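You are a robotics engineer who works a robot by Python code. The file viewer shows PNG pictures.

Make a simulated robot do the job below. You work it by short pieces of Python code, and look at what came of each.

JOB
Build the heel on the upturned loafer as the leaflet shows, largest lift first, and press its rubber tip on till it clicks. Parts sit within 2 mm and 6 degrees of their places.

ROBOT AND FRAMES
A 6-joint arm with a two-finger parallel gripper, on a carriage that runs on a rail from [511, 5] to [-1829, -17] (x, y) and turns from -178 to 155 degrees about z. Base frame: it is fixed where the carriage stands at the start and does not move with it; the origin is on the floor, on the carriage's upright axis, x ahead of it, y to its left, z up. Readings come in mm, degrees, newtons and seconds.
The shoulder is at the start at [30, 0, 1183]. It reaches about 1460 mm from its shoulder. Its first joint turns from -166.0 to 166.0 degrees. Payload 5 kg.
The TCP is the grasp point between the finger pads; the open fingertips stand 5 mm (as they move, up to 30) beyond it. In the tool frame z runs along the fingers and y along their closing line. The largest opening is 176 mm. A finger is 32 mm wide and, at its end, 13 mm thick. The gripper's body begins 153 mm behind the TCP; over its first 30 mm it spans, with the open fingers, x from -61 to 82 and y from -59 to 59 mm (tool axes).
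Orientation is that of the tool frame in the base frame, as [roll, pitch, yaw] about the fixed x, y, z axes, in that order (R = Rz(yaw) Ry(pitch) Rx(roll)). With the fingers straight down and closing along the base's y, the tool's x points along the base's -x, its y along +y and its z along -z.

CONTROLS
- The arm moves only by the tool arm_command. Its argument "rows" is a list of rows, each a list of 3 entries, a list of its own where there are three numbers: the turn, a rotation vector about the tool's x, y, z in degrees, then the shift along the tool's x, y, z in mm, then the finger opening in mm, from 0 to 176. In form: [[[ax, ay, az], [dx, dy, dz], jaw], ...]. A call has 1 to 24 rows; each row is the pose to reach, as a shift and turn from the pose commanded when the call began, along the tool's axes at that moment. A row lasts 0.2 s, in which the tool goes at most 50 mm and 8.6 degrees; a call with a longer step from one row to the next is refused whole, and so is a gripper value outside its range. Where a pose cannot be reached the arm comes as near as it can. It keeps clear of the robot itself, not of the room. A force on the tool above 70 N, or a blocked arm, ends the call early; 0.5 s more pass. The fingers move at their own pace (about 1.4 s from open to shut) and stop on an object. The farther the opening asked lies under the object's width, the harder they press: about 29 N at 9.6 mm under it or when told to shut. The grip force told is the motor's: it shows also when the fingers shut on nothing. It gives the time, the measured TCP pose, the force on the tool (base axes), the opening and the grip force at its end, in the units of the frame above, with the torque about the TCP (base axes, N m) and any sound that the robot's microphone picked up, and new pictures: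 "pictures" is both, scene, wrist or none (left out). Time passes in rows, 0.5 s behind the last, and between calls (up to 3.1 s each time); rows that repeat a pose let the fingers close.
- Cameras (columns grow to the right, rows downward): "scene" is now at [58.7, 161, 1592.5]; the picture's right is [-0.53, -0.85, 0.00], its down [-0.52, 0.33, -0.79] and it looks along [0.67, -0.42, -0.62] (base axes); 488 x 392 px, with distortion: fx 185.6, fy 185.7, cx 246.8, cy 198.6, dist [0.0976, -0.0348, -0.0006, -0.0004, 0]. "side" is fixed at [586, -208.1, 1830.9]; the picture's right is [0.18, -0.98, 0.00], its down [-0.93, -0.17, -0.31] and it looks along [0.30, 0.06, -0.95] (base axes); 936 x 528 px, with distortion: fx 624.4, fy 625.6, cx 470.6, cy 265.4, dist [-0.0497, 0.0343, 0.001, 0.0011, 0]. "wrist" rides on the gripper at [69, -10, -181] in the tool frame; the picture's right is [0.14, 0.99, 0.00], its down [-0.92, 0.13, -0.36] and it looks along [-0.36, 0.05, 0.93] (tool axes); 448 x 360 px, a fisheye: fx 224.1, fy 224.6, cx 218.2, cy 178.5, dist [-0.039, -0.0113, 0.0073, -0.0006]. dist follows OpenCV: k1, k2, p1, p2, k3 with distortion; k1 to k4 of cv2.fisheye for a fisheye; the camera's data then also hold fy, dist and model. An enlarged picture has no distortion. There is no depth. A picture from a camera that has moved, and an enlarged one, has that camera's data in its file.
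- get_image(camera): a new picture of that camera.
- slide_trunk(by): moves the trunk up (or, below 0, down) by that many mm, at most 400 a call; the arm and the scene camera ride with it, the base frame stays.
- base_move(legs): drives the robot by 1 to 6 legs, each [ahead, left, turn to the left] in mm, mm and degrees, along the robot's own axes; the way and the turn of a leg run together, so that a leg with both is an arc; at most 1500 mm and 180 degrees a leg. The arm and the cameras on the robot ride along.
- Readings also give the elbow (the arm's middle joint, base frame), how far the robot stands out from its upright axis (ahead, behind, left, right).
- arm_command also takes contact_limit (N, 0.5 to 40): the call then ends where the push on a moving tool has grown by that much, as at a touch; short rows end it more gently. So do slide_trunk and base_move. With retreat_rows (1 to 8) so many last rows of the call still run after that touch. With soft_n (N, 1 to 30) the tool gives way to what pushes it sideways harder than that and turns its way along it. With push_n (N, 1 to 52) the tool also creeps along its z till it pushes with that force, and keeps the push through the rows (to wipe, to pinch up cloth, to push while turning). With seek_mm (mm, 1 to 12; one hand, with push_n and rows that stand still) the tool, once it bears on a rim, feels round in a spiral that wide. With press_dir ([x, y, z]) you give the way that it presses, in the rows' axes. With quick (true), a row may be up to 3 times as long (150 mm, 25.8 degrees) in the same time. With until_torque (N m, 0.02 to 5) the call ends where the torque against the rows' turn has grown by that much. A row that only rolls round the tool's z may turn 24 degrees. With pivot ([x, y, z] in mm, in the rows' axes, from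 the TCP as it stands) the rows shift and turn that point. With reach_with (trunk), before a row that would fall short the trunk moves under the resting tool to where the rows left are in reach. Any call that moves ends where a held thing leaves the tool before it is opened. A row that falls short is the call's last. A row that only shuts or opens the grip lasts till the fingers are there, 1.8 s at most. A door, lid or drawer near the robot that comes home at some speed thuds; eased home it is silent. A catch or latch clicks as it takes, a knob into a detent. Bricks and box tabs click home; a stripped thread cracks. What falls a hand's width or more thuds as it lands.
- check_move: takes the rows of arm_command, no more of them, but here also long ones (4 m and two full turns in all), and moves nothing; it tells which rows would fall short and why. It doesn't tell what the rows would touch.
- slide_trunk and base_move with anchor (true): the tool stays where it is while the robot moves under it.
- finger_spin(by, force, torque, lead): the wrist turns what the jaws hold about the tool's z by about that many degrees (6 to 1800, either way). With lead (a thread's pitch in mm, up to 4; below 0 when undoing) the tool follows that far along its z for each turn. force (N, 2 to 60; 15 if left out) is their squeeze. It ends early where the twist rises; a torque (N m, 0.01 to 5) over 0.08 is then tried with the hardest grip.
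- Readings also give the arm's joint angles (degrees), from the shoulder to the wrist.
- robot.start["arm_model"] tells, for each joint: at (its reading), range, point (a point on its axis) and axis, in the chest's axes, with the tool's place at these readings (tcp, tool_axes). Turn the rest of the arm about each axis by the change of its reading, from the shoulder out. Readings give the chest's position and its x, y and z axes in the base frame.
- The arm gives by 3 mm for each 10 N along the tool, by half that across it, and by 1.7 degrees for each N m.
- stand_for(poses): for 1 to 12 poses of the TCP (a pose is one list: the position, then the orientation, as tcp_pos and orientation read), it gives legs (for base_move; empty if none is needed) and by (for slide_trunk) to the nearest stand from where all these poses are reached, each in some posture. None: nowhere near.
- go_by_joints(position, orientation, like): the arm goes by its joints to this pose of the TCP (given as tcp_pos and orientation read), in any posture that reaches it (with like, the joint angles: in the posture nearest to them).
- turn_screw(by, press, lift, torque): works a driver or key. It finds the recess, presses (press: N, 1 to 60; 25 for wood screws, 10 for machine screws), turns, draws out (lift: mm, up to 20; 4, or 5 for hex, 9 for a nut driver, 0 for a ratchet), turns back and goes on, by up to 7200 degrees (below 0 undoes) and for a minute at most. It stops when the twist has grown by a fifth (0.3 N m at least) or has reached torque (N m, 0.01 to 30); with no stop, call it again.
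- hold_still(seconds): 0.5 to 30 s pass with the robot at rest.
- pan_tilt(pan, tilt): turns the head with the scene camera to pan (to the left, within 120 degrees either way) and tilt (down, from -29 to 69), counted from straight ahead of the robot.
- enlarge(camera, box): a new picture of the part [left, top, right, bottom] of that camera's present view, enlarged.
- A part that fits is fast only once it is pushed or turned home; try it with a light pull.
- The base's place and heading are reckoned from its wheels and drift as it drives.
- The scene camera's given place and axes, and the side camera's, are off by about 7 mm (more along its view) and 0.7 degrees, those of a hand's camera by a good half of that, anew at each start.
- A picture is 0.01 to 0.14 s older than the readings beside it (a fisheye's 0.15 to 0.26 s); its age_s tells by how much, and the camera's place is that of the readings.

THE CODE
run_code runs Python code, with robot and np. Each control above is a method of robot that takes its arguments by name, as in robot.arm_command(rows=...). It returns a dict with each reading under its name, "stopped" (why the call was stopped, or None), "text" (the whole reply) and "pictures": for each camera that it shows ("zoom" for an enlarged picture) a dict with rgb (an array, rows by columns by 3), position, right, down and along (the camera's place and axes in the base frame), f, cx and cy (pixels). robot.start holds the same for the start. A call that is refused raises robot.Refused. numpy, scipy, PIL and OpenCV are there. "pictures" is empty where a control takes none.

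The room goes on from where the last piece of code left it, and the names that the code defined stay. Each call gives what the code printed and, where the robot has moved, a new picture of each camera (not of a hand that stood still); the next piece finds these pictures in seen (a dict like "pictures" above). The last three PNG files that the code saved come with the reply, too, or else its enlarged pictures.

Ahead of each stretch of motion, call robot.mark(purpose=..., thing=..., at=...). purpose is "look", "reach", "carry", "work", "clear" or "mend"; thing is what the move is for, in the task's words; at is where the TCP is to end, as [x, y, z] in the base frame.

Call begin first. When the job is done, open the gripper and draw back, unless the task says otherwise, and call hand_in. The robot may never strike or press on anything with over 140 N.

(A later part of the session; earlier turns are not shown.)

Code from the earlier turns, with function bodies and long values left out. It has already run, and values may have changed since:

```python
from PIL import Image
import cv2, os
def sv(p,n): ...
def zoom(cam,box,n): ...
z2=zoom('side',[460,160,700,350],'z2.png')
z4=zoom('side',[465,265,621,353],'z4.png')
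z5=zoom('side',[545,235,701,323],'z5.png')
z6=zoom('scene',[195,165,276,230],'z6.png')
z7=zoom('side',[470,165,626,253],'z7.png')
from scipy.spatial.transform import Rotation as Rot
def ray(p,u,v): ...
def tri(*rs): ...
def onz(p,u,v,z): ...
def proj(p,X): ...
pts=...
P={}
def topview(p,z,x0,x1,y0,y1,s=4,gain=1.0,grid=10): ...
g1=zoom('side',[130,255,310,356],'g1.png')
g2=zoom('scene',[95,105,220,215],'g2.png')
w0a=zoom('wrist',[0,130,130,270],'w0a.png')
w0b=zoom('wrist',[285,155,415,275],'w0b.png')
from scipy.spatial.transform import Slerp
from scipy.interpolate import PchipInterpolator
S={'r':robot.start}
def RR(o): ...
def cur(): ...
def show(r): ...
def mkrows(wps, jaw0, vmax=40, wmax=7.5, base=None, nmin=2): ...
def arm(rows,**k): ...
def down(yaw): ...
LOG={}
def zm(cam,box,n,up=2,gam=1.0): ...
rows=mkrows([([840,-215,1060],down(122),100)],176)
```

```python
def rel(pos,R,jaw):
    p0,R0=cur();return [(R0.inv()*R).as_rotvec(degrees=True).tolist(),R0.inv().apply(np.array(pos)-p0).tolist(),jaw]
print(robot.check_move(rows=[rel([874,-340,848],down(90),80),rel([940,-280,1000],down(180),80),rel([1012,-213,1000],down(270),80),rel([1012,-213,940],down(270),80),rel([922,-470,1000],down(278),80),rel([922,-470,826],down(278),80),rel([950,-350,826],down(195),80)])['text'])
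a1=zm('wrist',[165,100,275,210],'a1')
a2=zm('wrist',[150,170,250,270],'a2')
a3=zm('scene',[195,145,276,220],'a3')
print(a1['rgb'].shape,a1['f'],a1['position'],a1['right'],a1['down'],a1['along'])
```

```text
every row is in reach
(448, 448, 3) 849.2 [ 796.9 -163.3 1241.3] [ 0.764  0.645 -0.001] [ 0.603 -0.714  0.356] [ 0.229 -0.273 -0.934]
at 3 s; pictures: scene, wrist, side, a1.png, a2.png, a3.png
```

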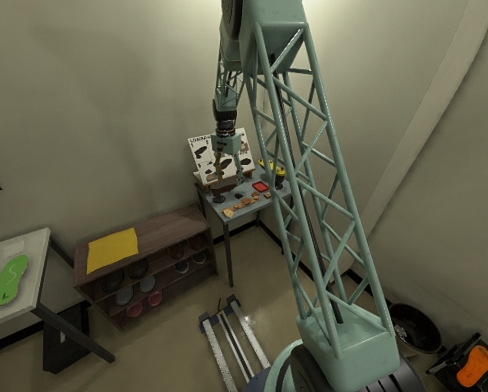

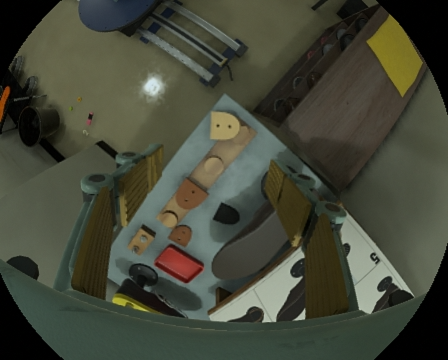

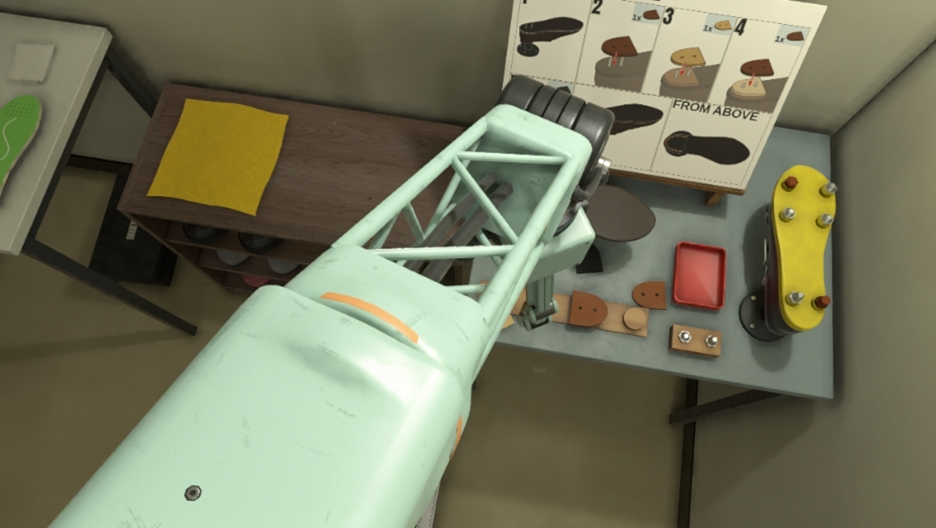

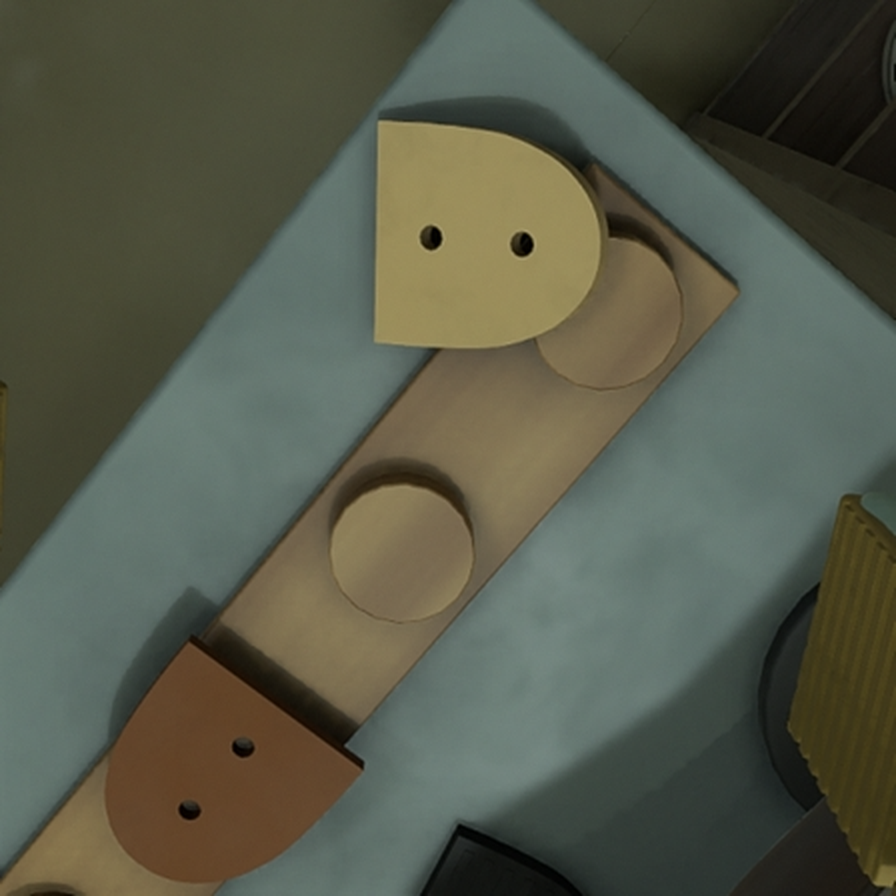

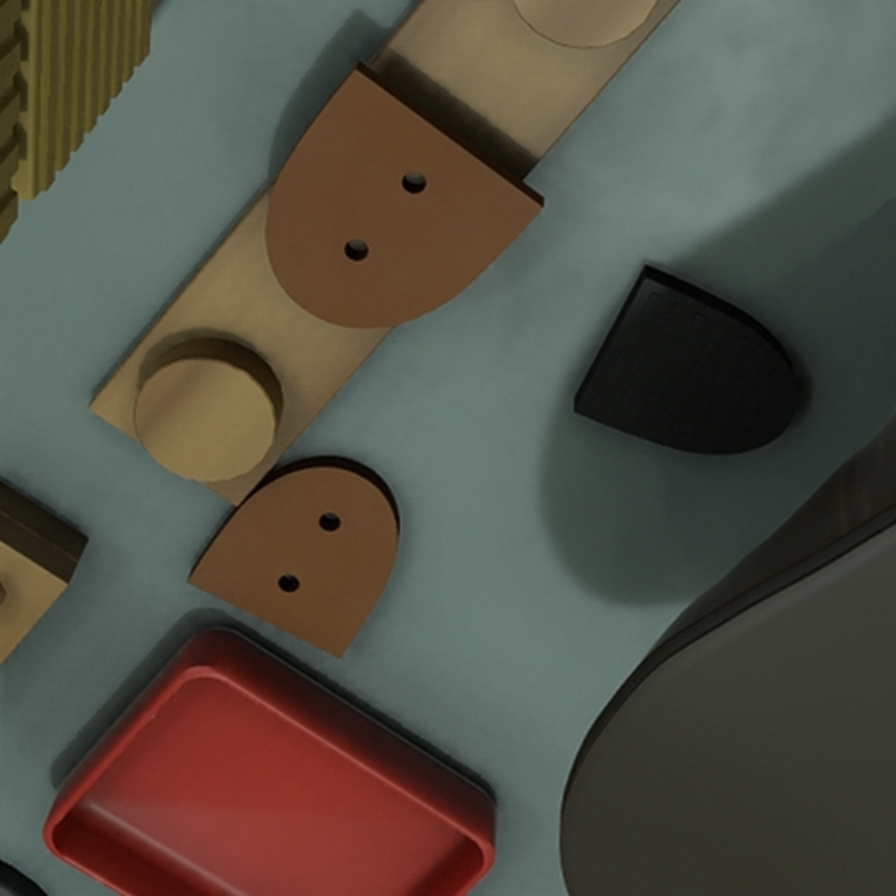

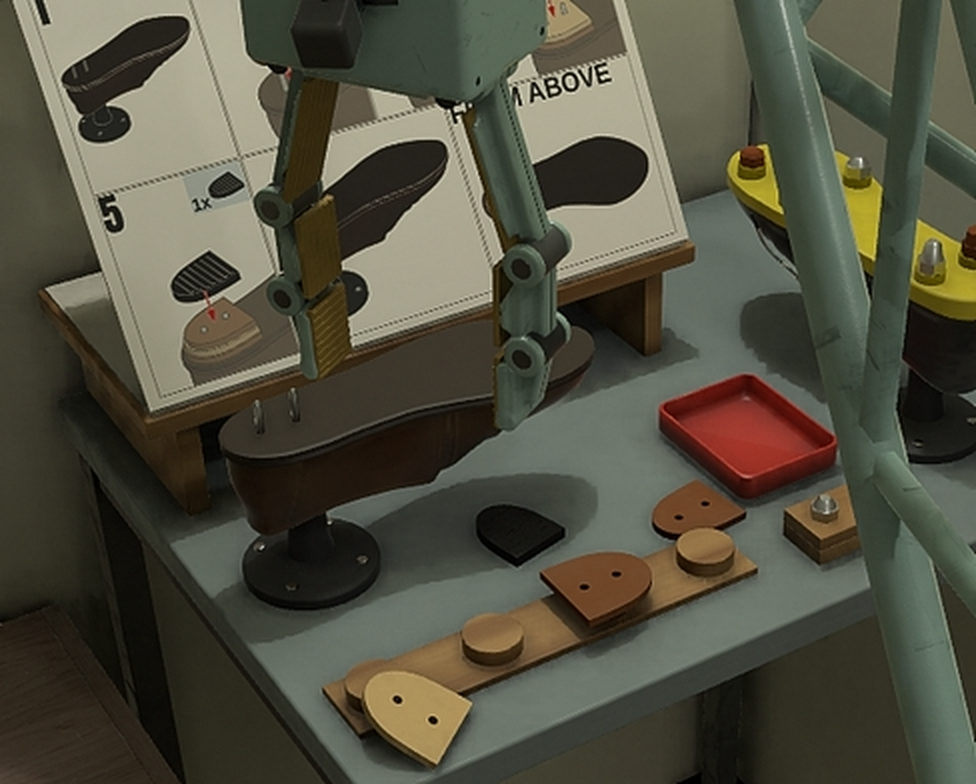

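```python
from scipy.optimize import least_squares
for n,p in dict(z2=z2,z4=z4,z5=z5,z7=z7,g1=g1).items(): p['cam']='side';LOG[n]=p
for n,p in dict(z6=z6,g2=g2).items(): p['cam']='scene';LOG[n]=p
for n,p in dict(w0a=w0a,w0b=w0b).items(): p['cam']='wrist';LOG[n]=p
for n in ('z2','z4','z5','z7','g1','z6','g2','w0a','w0b'): LOG[n]['tcp']=(np.array(robot.start['tcp_pos']),RR(robot.start['orientation']))
OBS=[]
def ob(n,d,up=None):
    up=up or (1 if LOG[n]['cam']=='side' else 2)
    for k,(u,v) in d.items(): OBS.append((n,k,(u+.5)/up-.5,(v+.5)/up-.5))
nm={id(z2):'z2',id(z4):'z4',id(z5):'z5',id(z7):'z7'}
for k,(p,u,v,a,b) in pts.items():
    if k in('tab_c','pin_b_base','pin_f_base'): continue
    ob(nm[id(p)],{k:(u,v)});ob('z6',{k:(a,b)})
ob('a1',dict(tan_hb=(522,244),tan_hf=(431,237),tan_c1=(374,342),tan_c2=(379,121),big_hf=(243,747),big_hb=(189,810),big_c1=(363,769),big_c2=(190,641),rack_c=(739,291),peg2=(401,553)))
ob('a2',dict(big_hf=(414,183),big_hb=(356,250),sm_hb=(329,522),sm_hf=(289,583),sm_c1=(188,581),sm_c2=(342,658),tip_c1=(644,275),tip_c2=(575,411),rack_c3=(89,407)))
ob('z5',dict(sm_c1=(726,443),sm_c2=(717,278),big_hf=(210,436),big_hb=(296,450)))
ob('a3',dict(sm_hb=(678,517),sm_hf=(705,503),sm_c1=(746,514),sm_c2=(697,480),rack_c3=(758,567)))
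def campose(n,cal,pe=None):
    p=LOG[n] if isinstance(n,str) else n
    M=np.stack([p['right'],p['down'],p['along']],1);c=cal[p['cam']]
    o=p['position']+M@c[:3];M=M@Rot.from_rotvec(c[3:],degrees=True).as_matrix()
    if pe is not None and p['cam']=='wrist':
        t=p['tcp'][0];Q=Rot.from_rotvec(pe[3:],degrees=True).as_matrix();o=t+Q@(o-t)+pe[:3];M=Q@M
    return o,M
def C(n):
    p=dict(LOG[n]);o,M=campose(n,CAL,PE.get(tuple(p['tcp'][0])));p.update(position=o,right=M[:,0],down=M[:,1],along=M[:,2]);return p
CAL={c:np.zeros(6) for c in('side','scene','wrist')};PE={}
EXTRA=[lambda P:[(P['big_hf'][2]-P['big_hb'][2])/.1,(P['big_c1'][2]-P['big_c2'][2])/.2,(P['sm_hf'][2]-P['sm_hb'][2])/.1,(P['rack_c'][2]-P['rack_c3'][2])/.5,(P['pin_b_top'][2]-P['pin_f_top'][2])/.1]]
def BA(verbose=True):
    global CAL,PE,P
    names=sorted({o[1] for o in OBS});poses=sorted({tuple(LOG[o[0]]['tcp'][0]) for o in OBS if LOG[o[0]]['cam']=='wrist'})
    X0=[]
    for k in names:
        X0.append(P[k] if k in P else tri(*[ray(C(o[0]),o[2],o[3]) for o in OBS if o[1]==k])[0])
    def un(x):
        cal={c:x[6*i:6*i+6] for i,c in enumerate(('side','scene','wrist'))}
        pe={q:x[18+6*i:24+6*i] for i,q in enumerate(poses)}
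        return cal,pe,dict(zip(names,x[18+6*len(poses):].reshape(-1,3)))
    def res(x):
        cal,pe,Pn=un(x);out=[];cp={n:campose(n,cal,pe.get(tuple(LOG[n]['tcp'][0]))) for n in {o[0] for o in OBS}}
        for n,k,u,v in OBS:
            p=LOG[n];o,M=cp[n];X=Pn[k]
            if k.startswith('T_'):
                X=p['tcp'][0]+p['tcp'][1].apply(X);o,M=campose(n,cal)
            q=(X-o)@M;out+=[(p['cx']+p['f']*q[0]/q[2]-u)/.6,(p['cy']+p['f']*q[1]/q[2]-v)/.6]
        for c,s in(('side',1),('scene',1),('wrist',.55)): out+=list(cal[c]/(s*np.array([4,4,7,.45,.45,.45])))
        for q in poses: out+=list(pe[q]/np.array([.3,.3,.3,.08,.08,.08]))
        for e in EXTRA: out+=list(e(Pn))
        return np.array(out)
    x0=np.r_[np.concatenate([CAL[c] for c in('side','scene','wrist')]),np.zeros(6*len(poses)),np.ravel(X0)]
    s=least_squares(res,x0,loss='soft_l1',f_scale=2.0);CAL,PE,Pn=un(s.x);P.update(Pn)
    sd=un(np.sqrt(np.diag(np.linalg.pinv(s.jac.T@s.jac))))
    e=np.hypot(*s.fun[:2*len(OBS)].reshape(-1,2).T)*.6
    print('rms px',np.sqrt((e**2).mean()),[(OBS[i][:2],round(e[i],1)) for i in np.argsort(-e)[:5]]);print(CAL,sd[0]['wrist'])
    if verbose:
        for k in names: print(k,P[k].round(1),sd[2][k].round(1))
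        for q in poses: print(np.array(q),PE[q])
BA()
```

```text
rms px 0.33046754437980463 [(('a2', 'sm_c2'), np.float64(0.8)), (('z6', 'tan_c2'), np.float64(0.8)), (('a3', 'sm_c1'), np.float64(0.7)), (('z6', 'big_c1'), np.float64(0.7)), (('z6', 'tip_c1'), np.float64(0.6))]
{'side': array([-2.686, -0.699, -2.499,  0.395,  0.051, -0.179]), 'scene': array([ 1.928, -0.257,  2.396,  0.247,  0.119,  0.044]), 'wrist': array([-0.021,  0.124,  0.851,  0.293, -0.11 ,  0.043])} [2.037 2.031 3.596 0.23  0.224 0.192]
big_c1 [ 905.3 -322.7  826.1] [3.4 3.2 5.8]
big_c2 [ 847.3 -323.5  826.1] [3.1 3.1 5.8]
big_hb [ 876.8 -361.8  827.5] [3.3 3.3 5.8]
big_hf [ 876.3 -337.8  827.5] [3.2 3.2 5.8]
bolt1 [ 990.5 -189.1  813.8] [3.9 2.9 6.3]
bolt2 [ 990.9 -239.   814.8] [3.9 3.  6.3]
peg2 [ 875.2 -271.   820.3] [3.2 3.  5.9]
pin_b_top [1015.4 -190.6  939. ] [3.7 2.7 5.3]
pin_f_top [1015.8 -214.6  939. ] [3.8 2.8 5.3]
rack_c [ 898.2 -165.8  808.4] [3.3 2.8 6. ]
rack_c3 [ 853.6 -455.8  808.4] [3.3 4.  6. ]
sm_c1 [ 907.3 -484.9  807.7] [3.6 4.1 6.3]
sm_c2 [ 956.1 -478.   807.7] [3.8 4.1 6.4]
sm_hb [ 925.5 -442.4  809.5] [3.6 3.9 6.2]
sm_hf [ 929.1 -466.1  809.5] [3.7 4.  6.2]
tan_c1 [ 835.8 -234.6  811.1] [3.  2.9 5.8]
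tan_c2 [ 802.9 -192.7  807.2] [2.9 2.8 5.8]
tan_hb [ 846.8 -191.2  824.9] [3.  2.7 5.7]
tan_hf [ 830. -205.  815.] [3.  2.8 5.8]
tip_c1 [ 941.7 -325.8  812.8] [3.6 3.3 6.2]
tip_c2 [ 954.6 -370.4  809.9] [3.7 3.5 6.2]
[ 840.4 -216.2 1060.3] [ 0.002 -0.003 -0.004  0.015  0.024 -0.008]
at 3 s; pictures: none, as the robot has not moved
```

```python
rows=mkrows([([872,-325,960],down(93),80),([876,-338,895],down(90.8),76)],100)
r=arm(rows)
b1=zm('wrist',[170,110,270,210],'b1')
b2=zm('wrist',[130,90,310,270],'b2')
b3=zm('scene',[205,160,276,225],'b3')
```

```text
{'stopped': None, 'time': 4.8, 'tcp_pos': [876.2, -336.9, 895.4], 'orientation': [179.5, 0.3, 90.6], 'ft_force': [0.2, 1.0, -0.4], 'wrist_torque': [0.01, 0.0, 0.0], 'finger_gap': 75.5, 'finger_force': 0.1, 'joint angles': [21.8, 53.3, 0.0, 82.4, 0.1, 43.7, 67.6]}
at 5 s; pictures: scene, wrist, side, b1.png, b2.png, b3.png
```

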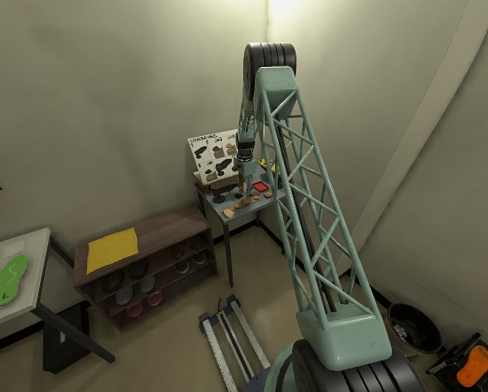

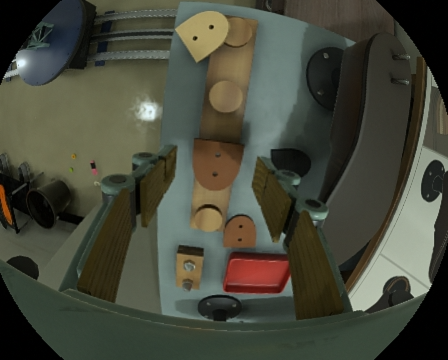

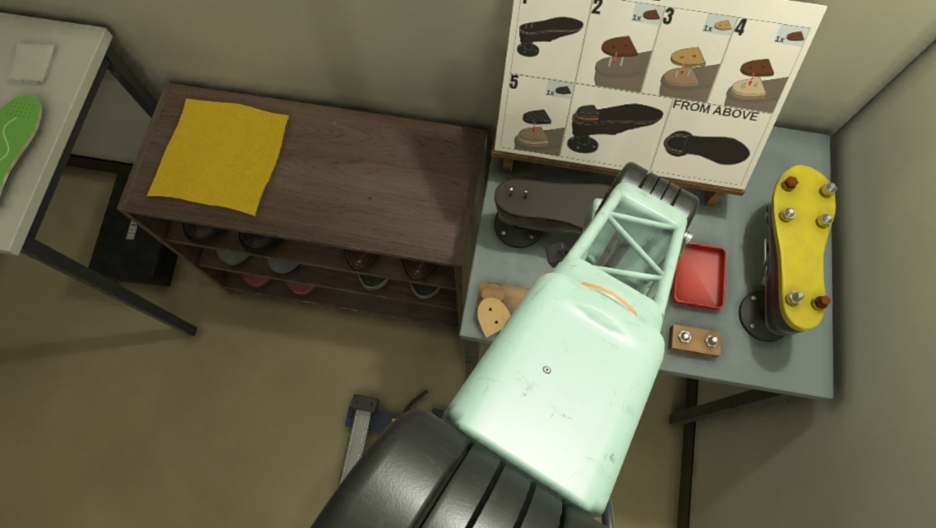

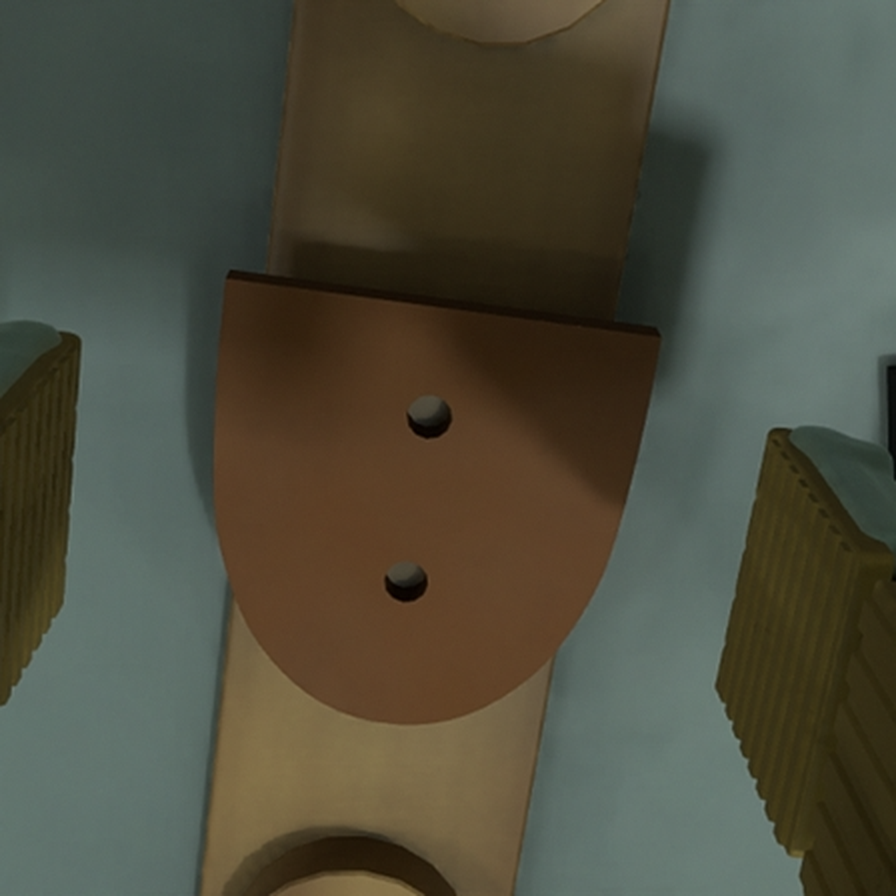

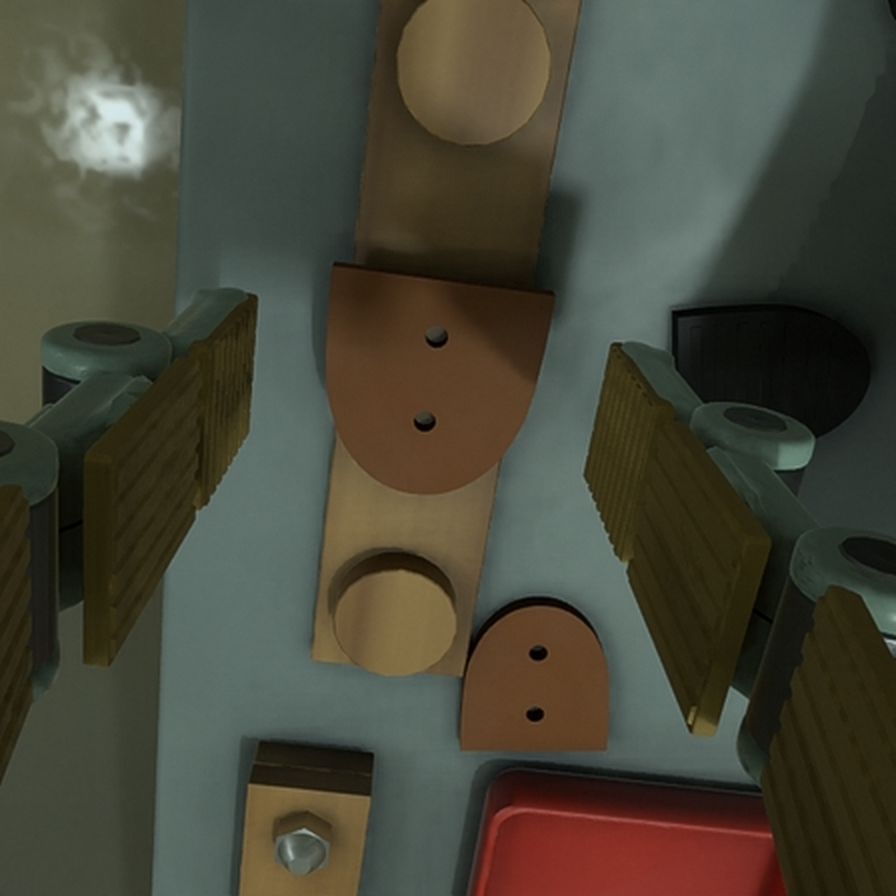

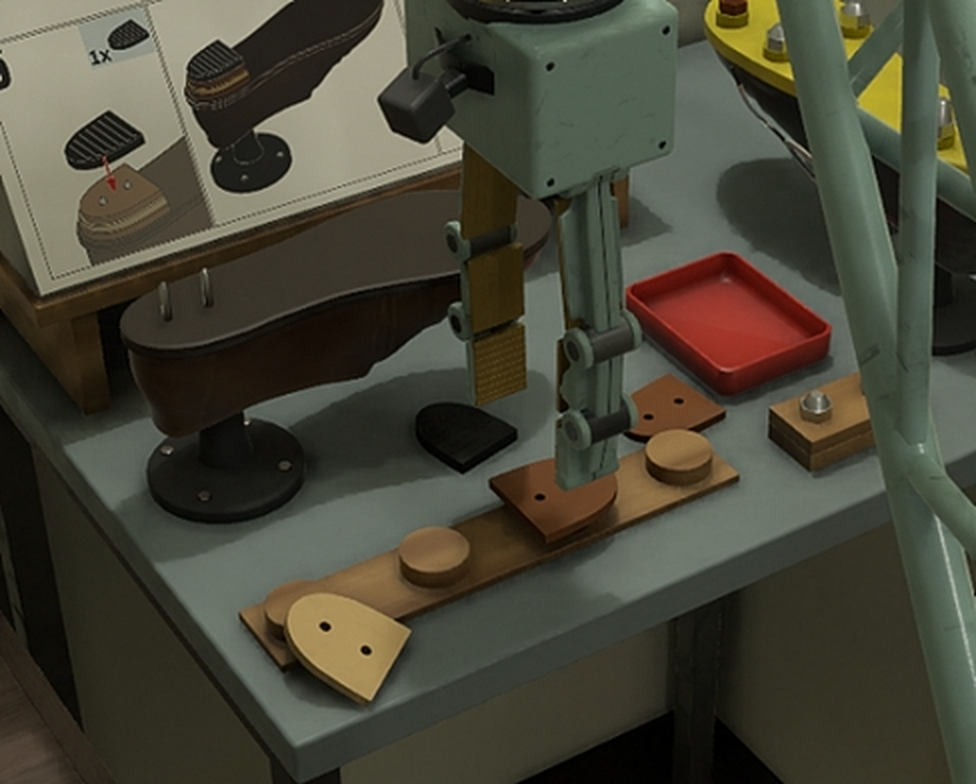

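```python
b4=zm('wrist',[310,35,420,115],'b4',gam=1.3)
b5=zm('wrist',[170,0,265,85],'b5')
b6=zm('wrist',[245,130,325,210],'b6',gam=1.8)
```

```text
at 5 s; pictures: b4.png, b5.png, b6.png
```

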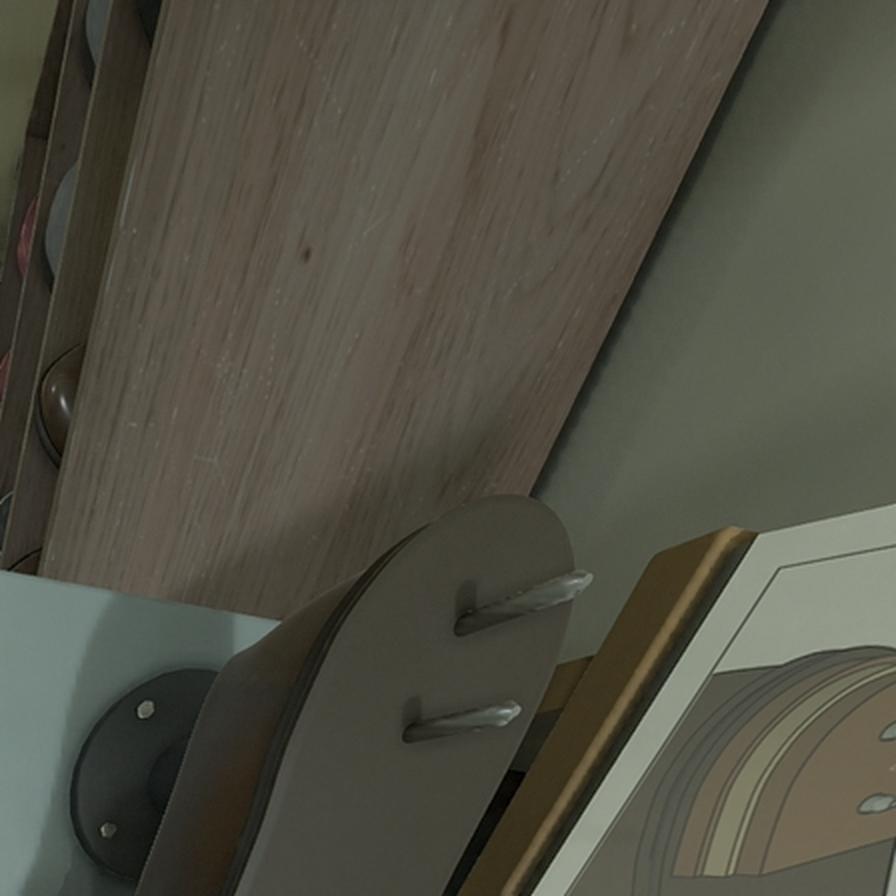

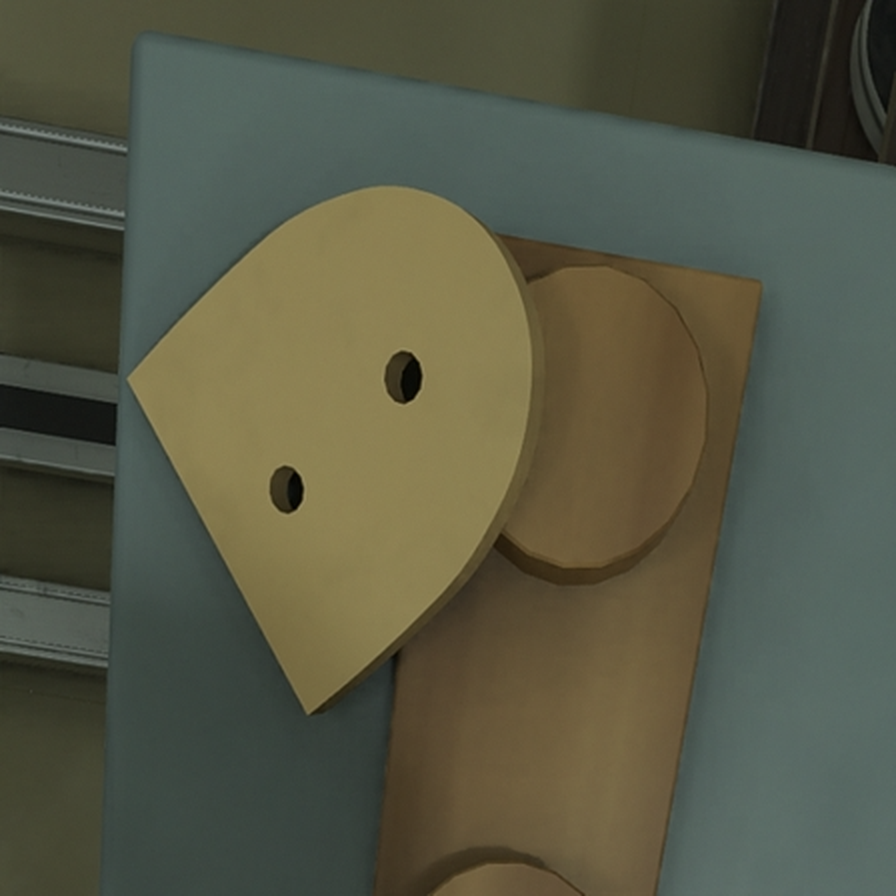

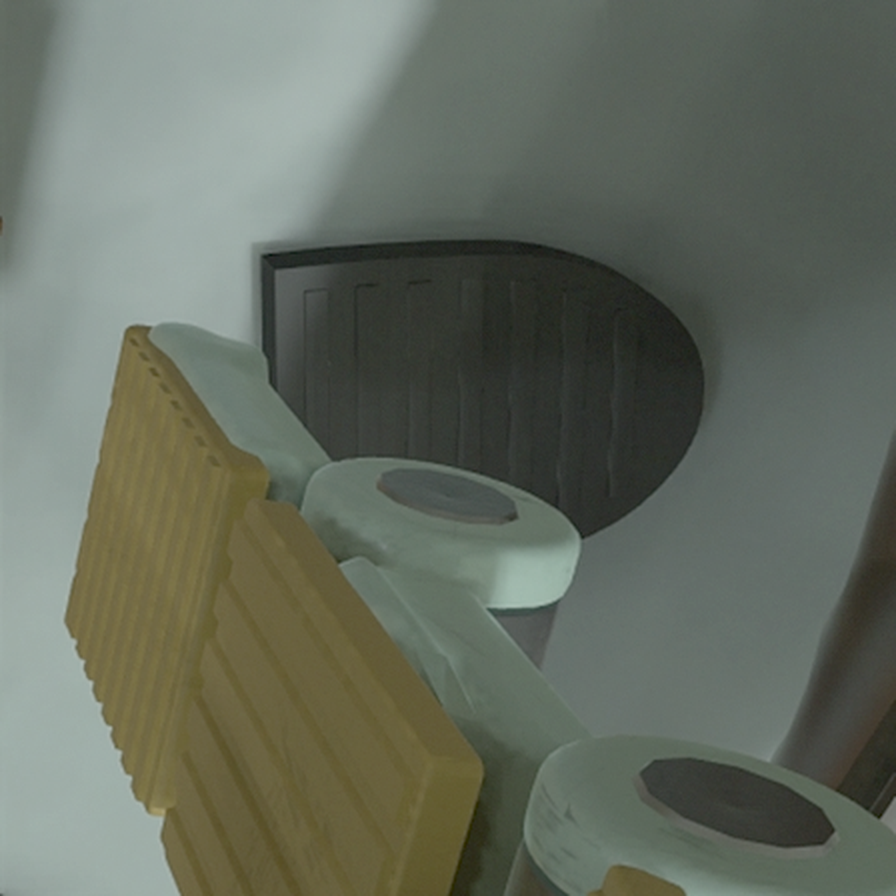

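```python
ob('b1',dict(big_hf=(429.5,416.5),big_hb=(406,582),big_c1=(660,338),big_c2=(226,279)))
ob('b2',dict(sm_hb=(538,653),sm_hf=(535,714),sm_c1=(460,751),sm_c2=(607,750),rack_c3=(312,660),peg2=(473,65)))
ob('b3',dict(big_hf=(540,496.5),big_c1=(489,480),big_c2=(547,539),tan_hb=(325,626.5),tan_hf=(365.5,650),sm_hb=(648,417),sm_hf=(679,401),sm_c1=(725,413),sm_c2=(670,373)))
ob('b4',dict(bolt1=(146,709),bolt2=(108,830),pin_b_top=(590,578),pin_f_top=(519,708)))
ob('b5',dict(tan_hb=(403.5,377),tan_hf=(287,489.5),tan_c1=(308,714),tan_c2=(127,378),rack_c=(762,281)))
ob('b6',dict(tip_c1=(274,268)))
ob('b2',dict(T_dl=(107,335),T_dr=(754,419)))
ob('b6',dict(T_dr=(447,495),T_pr=(736,803)))
ob('b3',dict(T_dl=(573,430),T_dr=(456,322),T_pr=(453,240)))
EXTRA.append(lambda P:list((P['T_dl']*[1,-1,1]-P['T_dr'])/.2)+[(P['T_dr'][0]-P['T_pr'][0])/1.0])
BA()
def intool(p):
    p=dict(p);t,R=p['tcp'];Ri=R.inv()
    p.update(position=Ri.apply(p['position']-t),right=Ri.apply(p['right']),down=Ri.apply(p['down']),along=Ri.apply(p['along']));return p
def CT(n):
    p=dict(LOG[n]);o,M=campose(n,CAL);p.update(position=o,right=M[:,0],down=M[:,1],along=M[:,2]);return intool(p)
def h(u,v): return (u+.5)/2-.5,(v+.5)/2-.5
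def onplane(p,u,v,n,c):
    o,d=ray(p,u,v);n=np.array(n,float);return o+d*(c-o@n)/(d@n)
for (u,v),s in (((80,340),-1),((64,603),-1),((769,433),1),((716,688),1)):
    print(onplane(CT('b1'),*h(u,v),[0,1,0],s*75.5/2),onz(CT('b1'),*h(u,v),29.5))
print(tri(ray(CT('b1'),*h(769,433)),ray(CT('b3'),*h(478,403))),tri(ray(CT('b1'),*h(716,688)),ray(CT('b3'),*h(527,386))))
```

```text
rms px 0.5001314526717372 [(('b3', 'big_c2'), np.float64(1.6)), (('b3', 'T_dr'), np.float64(1.0)), (('z5', 'tip_c1'), np.float64(1.0)), (('b3', 'T_dl'), np.float64(1.0)), (('z6', 'tan_c2'), np.float64(1.0))]
{'side': array([-3.257, -0.082,  0.5  ,  0.69 , -0.005,  0.014]), 'scene': array([-0.551, -2.207,  8.188,  0.306,  0.025,  0.461]), 'wrist': array([ 2.338, -0.227,  0.149,  0.066,  0.12 ,  0.179])} [0.436 1.431 2.995 0.115 0.153 0.121]
T_dl [ 19.7 -55.3 -25.2] [1.3 0.3 3.2]
T_dr [ 19.8  55.3 -25.2] [1.3 0.4 3.2]
T_pr [ 20.8  54.5 -77.7] [1.5 1.  3.4]
big_c1 [ 908.2 -319.5  829.6] [0.5 1.4 3.3]
big_c2 [ 850.4 -320.1  829.5] [0.4 1.3 3.3]
big_hb [ 879.7 -358.3  830.8] [0.4 1.4 3.4]
big_hf [ 879.4 -334.4  830.8] [0.4 1.3 3.4]
bolt1 [ 992.8 -186.8  819.3] [0.8 1.5 3.6]
bolt2 [ 993.4 -236.4  819.4] [0.8 1.5 3.7]
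peg2 [ 878.3 -267.8  824.6] [0.5 1.3 3.4]
pin_b_top [1016.6 -188.7  944.7] [0.7 1.5 3.3]
pin_f_top [1016.9 -212.5  944.7] [0.7 1.5 3.3]
rack_c [ 901.6 -163.3  813. ] [0.6 1.4 3.3]
rack_c3 [ 856.4 -450.7  812.8] [0.6 1.6 3.4]
sm_c1 [ 909.8 -480.7  810.8] [0.7 1.5 3.5]
sm_c2 [ 958.5 -474.1  810.9] [0.7 1.6 3.6]
sm_hb [ 928.2 -438.6  812.4] [0.6 1.5 3.5]
sm_hf [ 931.7 -462.2  812.4] [0.6 1.5 3.5]
tan_c1 [ 839.5 -231.7  814.4] [0.5 1.3 3.3]
tan_c2 [ 806.4 -189.9  812.2] [0.5 1.3 3.3]
tan_hb [ 850.2 -188.5  829.1] [0.5 1.3 3.3]
tan_hf [ 833.5 -202.2  819.1] [0.5 1.3 3.3]
tip_c1 [ 944.6 -322.8  816.6] [0.6 1.4 3.6]
tip_c2 [ 957.2 -367.   813.7] [0.7 1.5 3.6]
[ 840.4 -216.2 1060.3] [-0.063  0.094 -0.001  0.124  0.049 -0.085]
[ 876.2 -336.9  895.4] [ 0.002  0.01  -0.173 -0.174  0.01   0.088]
[ 18.113 -37.75   20.054] [ 15.764 -39.176  29.5  ]
[-13.439 -37.75   22.374] [-16.288 -38.813  29.5  ]
[18.523 37.75  17.984] [15.654 40.333 29.5  ]
[-11.994  37.75   17.93 ] [-16.639  40.345  29.5  ]
(array([19.084, 37.461, 16.399]), [np.float64(0.03135382392220809), np.float64(0.03135382392224819)]) (array([-11.886,  37.727,  17.779]), [np.float64(0.0021626373159606095), np.float64(0.0021626373159618533)])
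at 5 s; pictures: none, as the robot has not moved
```

```python
b7=zm('wrist',[135,130,205,200],'b7',gam=1.5)
b8=zm('scene',[215,165,281,218],'b8',up=3,gam=1.3)
ob('b1',dict(T_l1=(80,340),T_l2=(64,603),T_r1=(769,433),T_r2=(716,688)))
ob('b3',dict(T_r1=(478,403),T_r2=(527,386)))
EXTRA.append(lambda P:list((P['T_l1']*[1,-1,1]-P['T_r1'])/.3)+list((P['T_l2']*[1,-1,1]-P['T_r2'])/.3)+list((P['T_r2']*[-1,1,1]-P['T_r1'])/.3)+[(P['T_r1'][1]-P['T_l1'][1]-75.5)/.8])
BA()
```

```text
rms px 0.4831495517151172 [(('b3', 'big_c2'), np.float64(1.6)), (('z6', 'tan_c2'), np.float64(1.0)), (('b3', 'sm_c1'), np.float64(1.0)), (('z6', 'big_c1'), np.float64(0.9)), (('b6', 'tip_c1'), np.float64(0.9))]
{'side': array([-0.931, -1.18 ,  2.127,  0.56 ,  0.043,  0.125]), 'scene': array([-0.497, -2.764,  9.988,  0.217,  0.163,  0.48 ]), 'wrist': array([ 2.689,  2.058,  3.637,  0.14 , -0.149,  0.174])} [0.437 1.239 3.018 0.121 0.119 0.1  ]
T_dl [ 16.4 -55.4 -22.3] [0.4 0.3 3.3]
T_dr [ 16.4  55.4 -22.3] [0.4 0.3 3.3]
T_l1 [ 15.4 -37.7  20.7] [0.2 0.2 3.4]
T_l2 [-15.  -37.4  20.8] [0.3 0.2 3.4]
T_pr [ 17.3  55.  -74.5] [0.7 0.9 3.5]
T_r1 [15.3 37.6 20.6] [0.2 0.2 3.4]
T_r2 [-15.2  37.5  20.7] [0.2 0.2 3.4]
big_c1 [ 908.1 -322.9  826.6] [0.4 0.5 3.5]
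big_c2 [ 850.2 -323.5  826.5] [0.4 0.5 3.5]
big_hb [ 879.5 -361.7  827.7] [0.4 0.5 3.5]
big_hf [ 879.2 -337.8  827.7] [0.4 0.5 3.5]
bolt1 [ 993.1 -190.2  816.1] [0.8 0.6 3.7]
bolt2 [ 993.5 -239.9  816.2] [0.8 0.5 3.8]
peg2 [ 878.2 -271.1  821.5] [0.4 0.5 3.5]
pin_b_top [1017.2 -192.2  941.5] [0.7 0.6 3.4]
pin_f_top [1017.4 -216.   941.5] [0.7 0.5 3.4]
rack_c [ 901.7 -166.6  810.1] [0.5 0.6 3.5]
rack_c3 [ 856.  -454.4  809.8] [0.5 0.9 3.5]
sm_c1 [ 909.3 -484.4  807.8] [0.6 0.8 3.7]
sm_c2 [ 958.1 -477.8  807.7] [0.7 0.8 3.7]
sm_hb [ 927.8 -442.2  809.2] [0.6 0.7 3.7]
sm_hf [ 931.3 -465.8  809.2] [0.6 0.7 3.7]
tan_c1 [ 839.4 -234.8  811.6] [0.4 0.5 3.5]
tan_c2 [ 806.4 -192.9  809.5] [0.5 0.6 3.4]
tan_hb [ 850.3 -191.6  826.3] [0.5 0.5 3.4]
tan_hf [ 833.5 -205.3  816.3] [0.5 0.5 3.4]
tip_c1 [ 944.5 -326.3  813.3] [0.6 0.5 3.7]
tip_c2 [ 957.  -370.6  810.4] [0.6 0.6 3.7]
[ 840.4 -216.2 1060.3] [-0.318  0.122  0.01   0.137  0.128 -0.111]
[ 876.2 -336.9  895.4] [ 0.156 -0.007 -0.264 -0.24  -0.015  0.078]
at 5 s; pictures: b7.png, b8.png
```

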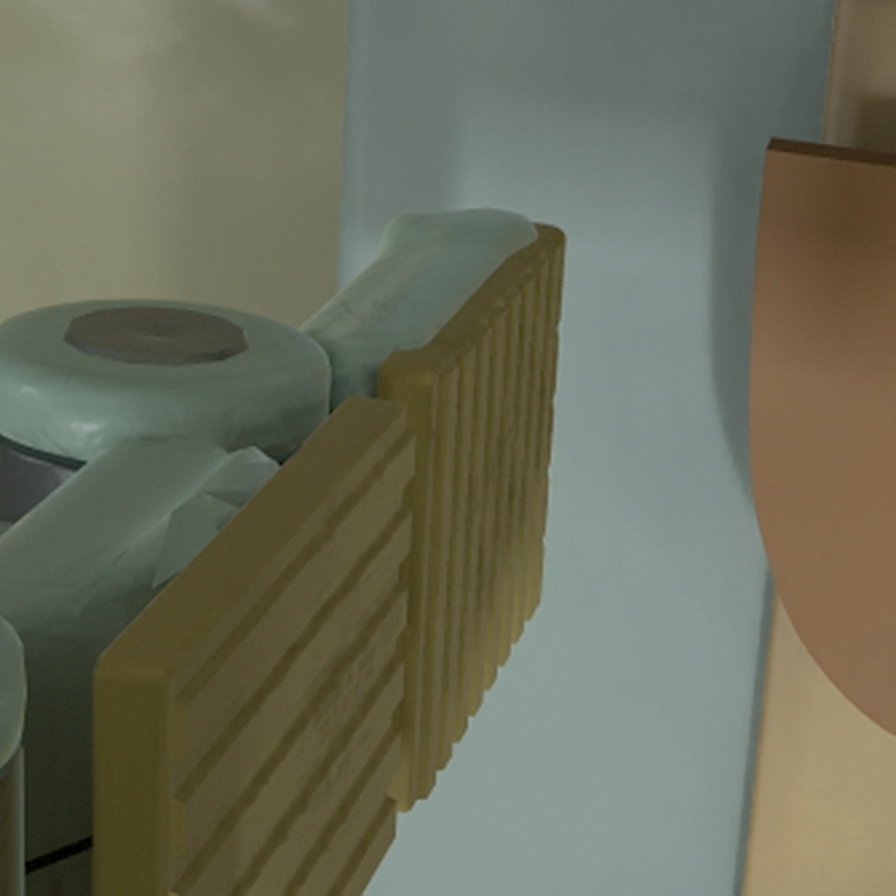

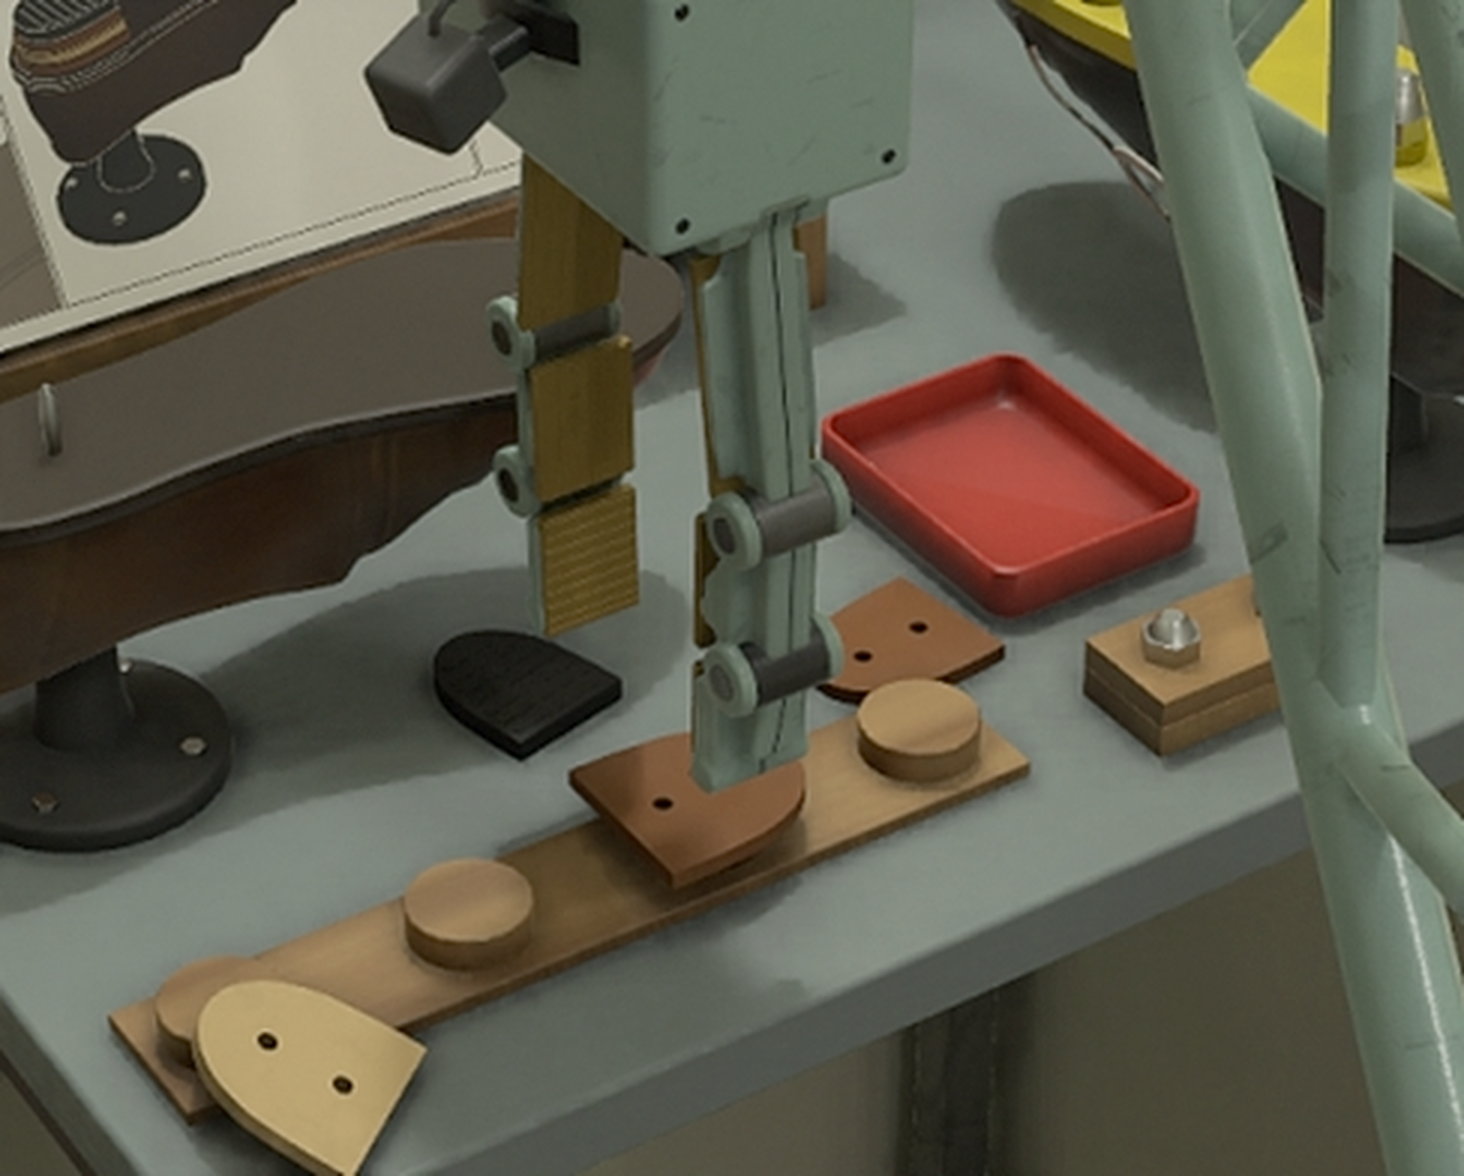

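```python
for n,(u,v),y in (('w0b',(120/2,167*448/720),88.1),('w0b',(78/2,259*448/720),88.1),('w0a',(858/2,183*448/720),-88.1),('w0a',(861/2,260*448/720),-88.1),('a1',h(843,496),50.75),('a1',h(790,727),50.75),('a2',h(150,52),-50.75)):
    print(n,onplane(CT(n),u,v,[0,1,0],y))
print(onplane(CT('w0b'),300/2,233*448/720,[1,0,0],16.4),onplane(CT('w0b'),553/2,367*448/720,[1,0,0],17.3))
print(onplane(CT('w0a'),688/2,205*448/720,[1,0,0],16.4),onplane(CT('w0a'),448/2,276*448/720,[1,0,0],17.3))
print('thick',onplane(C('b7'),*h(766,152),[0,1,0],-323.5),onplane(C('b7'),*h(772,137),[0,1,0],-323.5))
Image.fromarray(topview(C('b1'),827.7,840,920,-395,-315,10,1.3,5)).save('t1.png')
Image.fromarray(topview(C('z2'),920,940,1100,-460,-150,4,1.3,10)).save('t2.png')
```

```text
w0b [15.299 88.1   -0.392]
w0b [-17.977  88.1     2.207]
w0a [ 15.351 -88.1    -0.905]
w0a [-14.948 -88.1    -1.299]
a1 [16.284 50.75  19.974]
a1 [-14.384  50.75   19.668]
a2 [-16.334 -50.75   24.723]
[ 16.4   103.311 -45.194] [ 17.3   101.376 -97.126]
[  16.4   -105.982  -45.163] [  17.3   -103.78   -97.112]
thick [ 850.137 -323.5    827.381] [ 850.052 -323.5    820.279]
at 5 s; pictures: t1.png, t2.png
```

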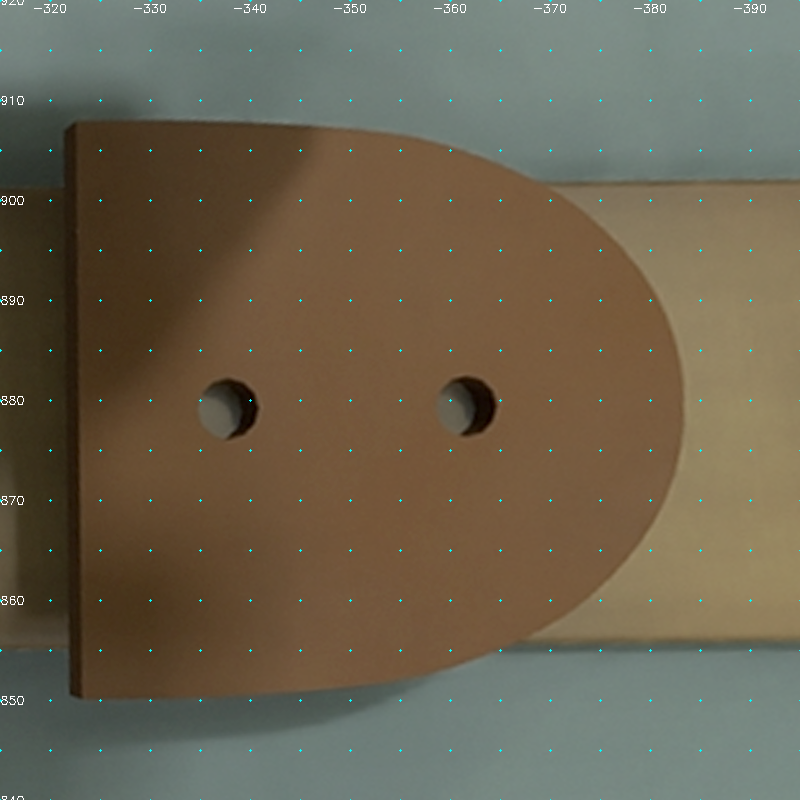

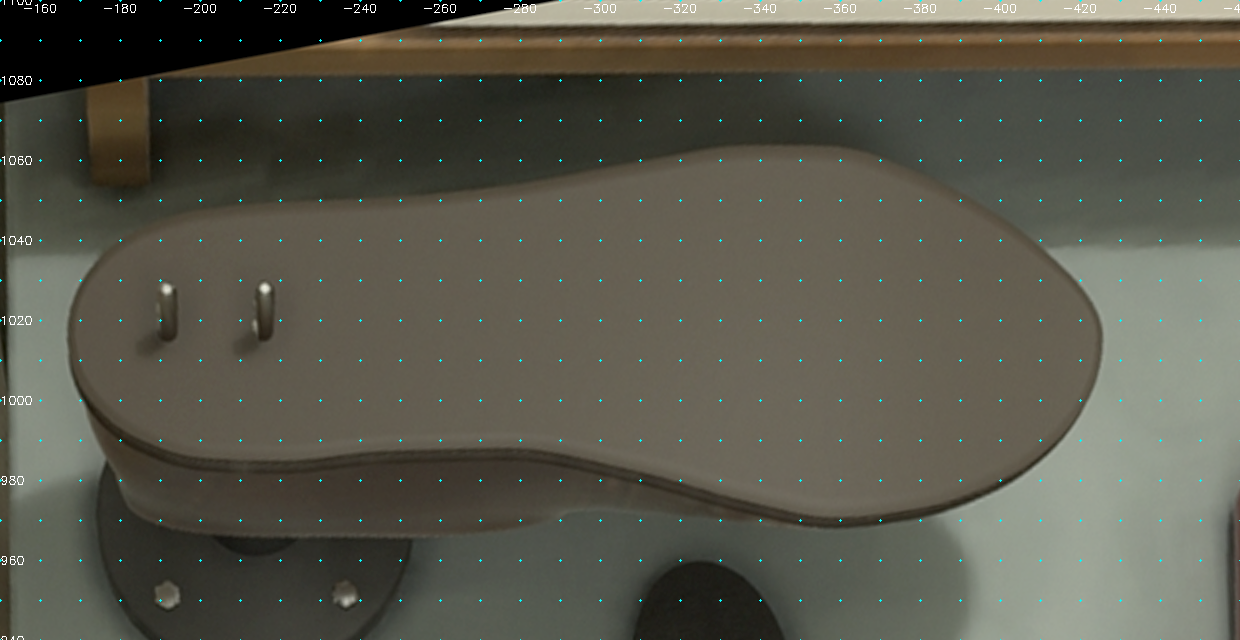

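```python
EXTRA.append(lambda P:[(P['T_r1'][2]-27)/1.5])
BA(False);print(P['T_r1'],P['big_hf'],P['big_hb'],P['pin_f_top'],P['pin_b_top'])
def comp(c,row): return (c[0]+c[1].apply(row[1]),c[1]*Rot.from_rotvec(row[0],degrees=True))
S['cmd']=comp((np.array([840.,-215,1060]),down(122)),rows[-1]);S['jaw']=76
print(S['cmd'][0],S['cmd'][1].as_euler('xyz',degrees=True))
def go(wps,extra=(),vmax=40,wmax=7.5,nmin=2,**k):
    rows=mkrows(wps,S['jaw'],vmax,wmax,base=S['cmd'],nmin=nmin)
    for j in extra: rows.append([rows[-1][0],rows[-1][1],j])
    return run(rows,**k)
def run(rows,**k):
    r=arm(rows,**k);S['jaw']=rows[-1][2]
    S['cmd']=comp(S['cmd'],rows[-1]) if (r['stopped'] is None and 'push_n' not in k and 'soft_n' not in k) else cur()
    print(len(rows),'rows; err',cur()[0]-S['cmd'][0],(cur()[1]*S['cmd'][1].inv()).as_rotvec(degrees=True), [l for l in r['text'].split('\n') if 'sound' in l or 'click' in l])
    return r
EXT=P['T_r1'][2]+1.2
g=P['big_hf']+(P['big_hb']-P['big_hf'])*7/24;g[2]+=EXT-6.6;print(g)
r=go([(g,down(90.6),70)],vmax=15)
c1=zm('wrist',[165,115,275,225],'c1',gam=1.3)
c2=zm('scene',[215,175,281,228],'c2',gam=1.3)
```

```text
rms px 0.48563025143664007 [(('b3', 'big_c2'), np.float64(1.6)), (('z6', 'tan_c2'), np.float64(1.0)), (('b3', 'sm_c1'), np.float64(1.0)), (('b6', 'tip_c1'), np.float64(0.9)), (('z5', 'tip_c1'), np.float64(0.9))]
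{'side': array([-0.859, -0.688,  5.684,  0.501,  0.025,  0.128]), 'scene': array([-0.537, -1.173, 11.313,  0.097,  0.167,  0.453]), 'wrist': array([ 2.738,  0.276,  8.15 ,  0.169, -0.161,  0.162])} [0.435 0.689 1.652 0.119 0.118 0.1  ]
[15.326 37.701 26.013] [ 879.205 -337.773  822.414] [ 879.483 -361.739  822.415] [1017.704 -215.813  936.31 ] [1017.465 -191.967  936.305]
[ 876.666 -337.687  895.591] [179.483   0.27   90.597]
[ 879.286 -344.763  843.027]
{'stopped': None, 'time': 6.3, 'tcp_pos': [878.6, -344.0, 841.3], 'orientation': [179.9, -0.1, 90.6], 'ft_force': [0.2, -0.2, 0.1], 'wrist_torque': [0.01, -0.03, 0.05], 'finger_gap': 69.5, 'finger_force': 0.0, 'joint angles': [22.1, 57.2, 0.0, 81.3, 0.1, 41.5, 67.2]}
5 rows; err [-0.686  0.763 -1.727] [ 0.101 -0.099 -0.   ] []
at 6 s; pictures: scene, wrist, side, c1.png, c2.png
```

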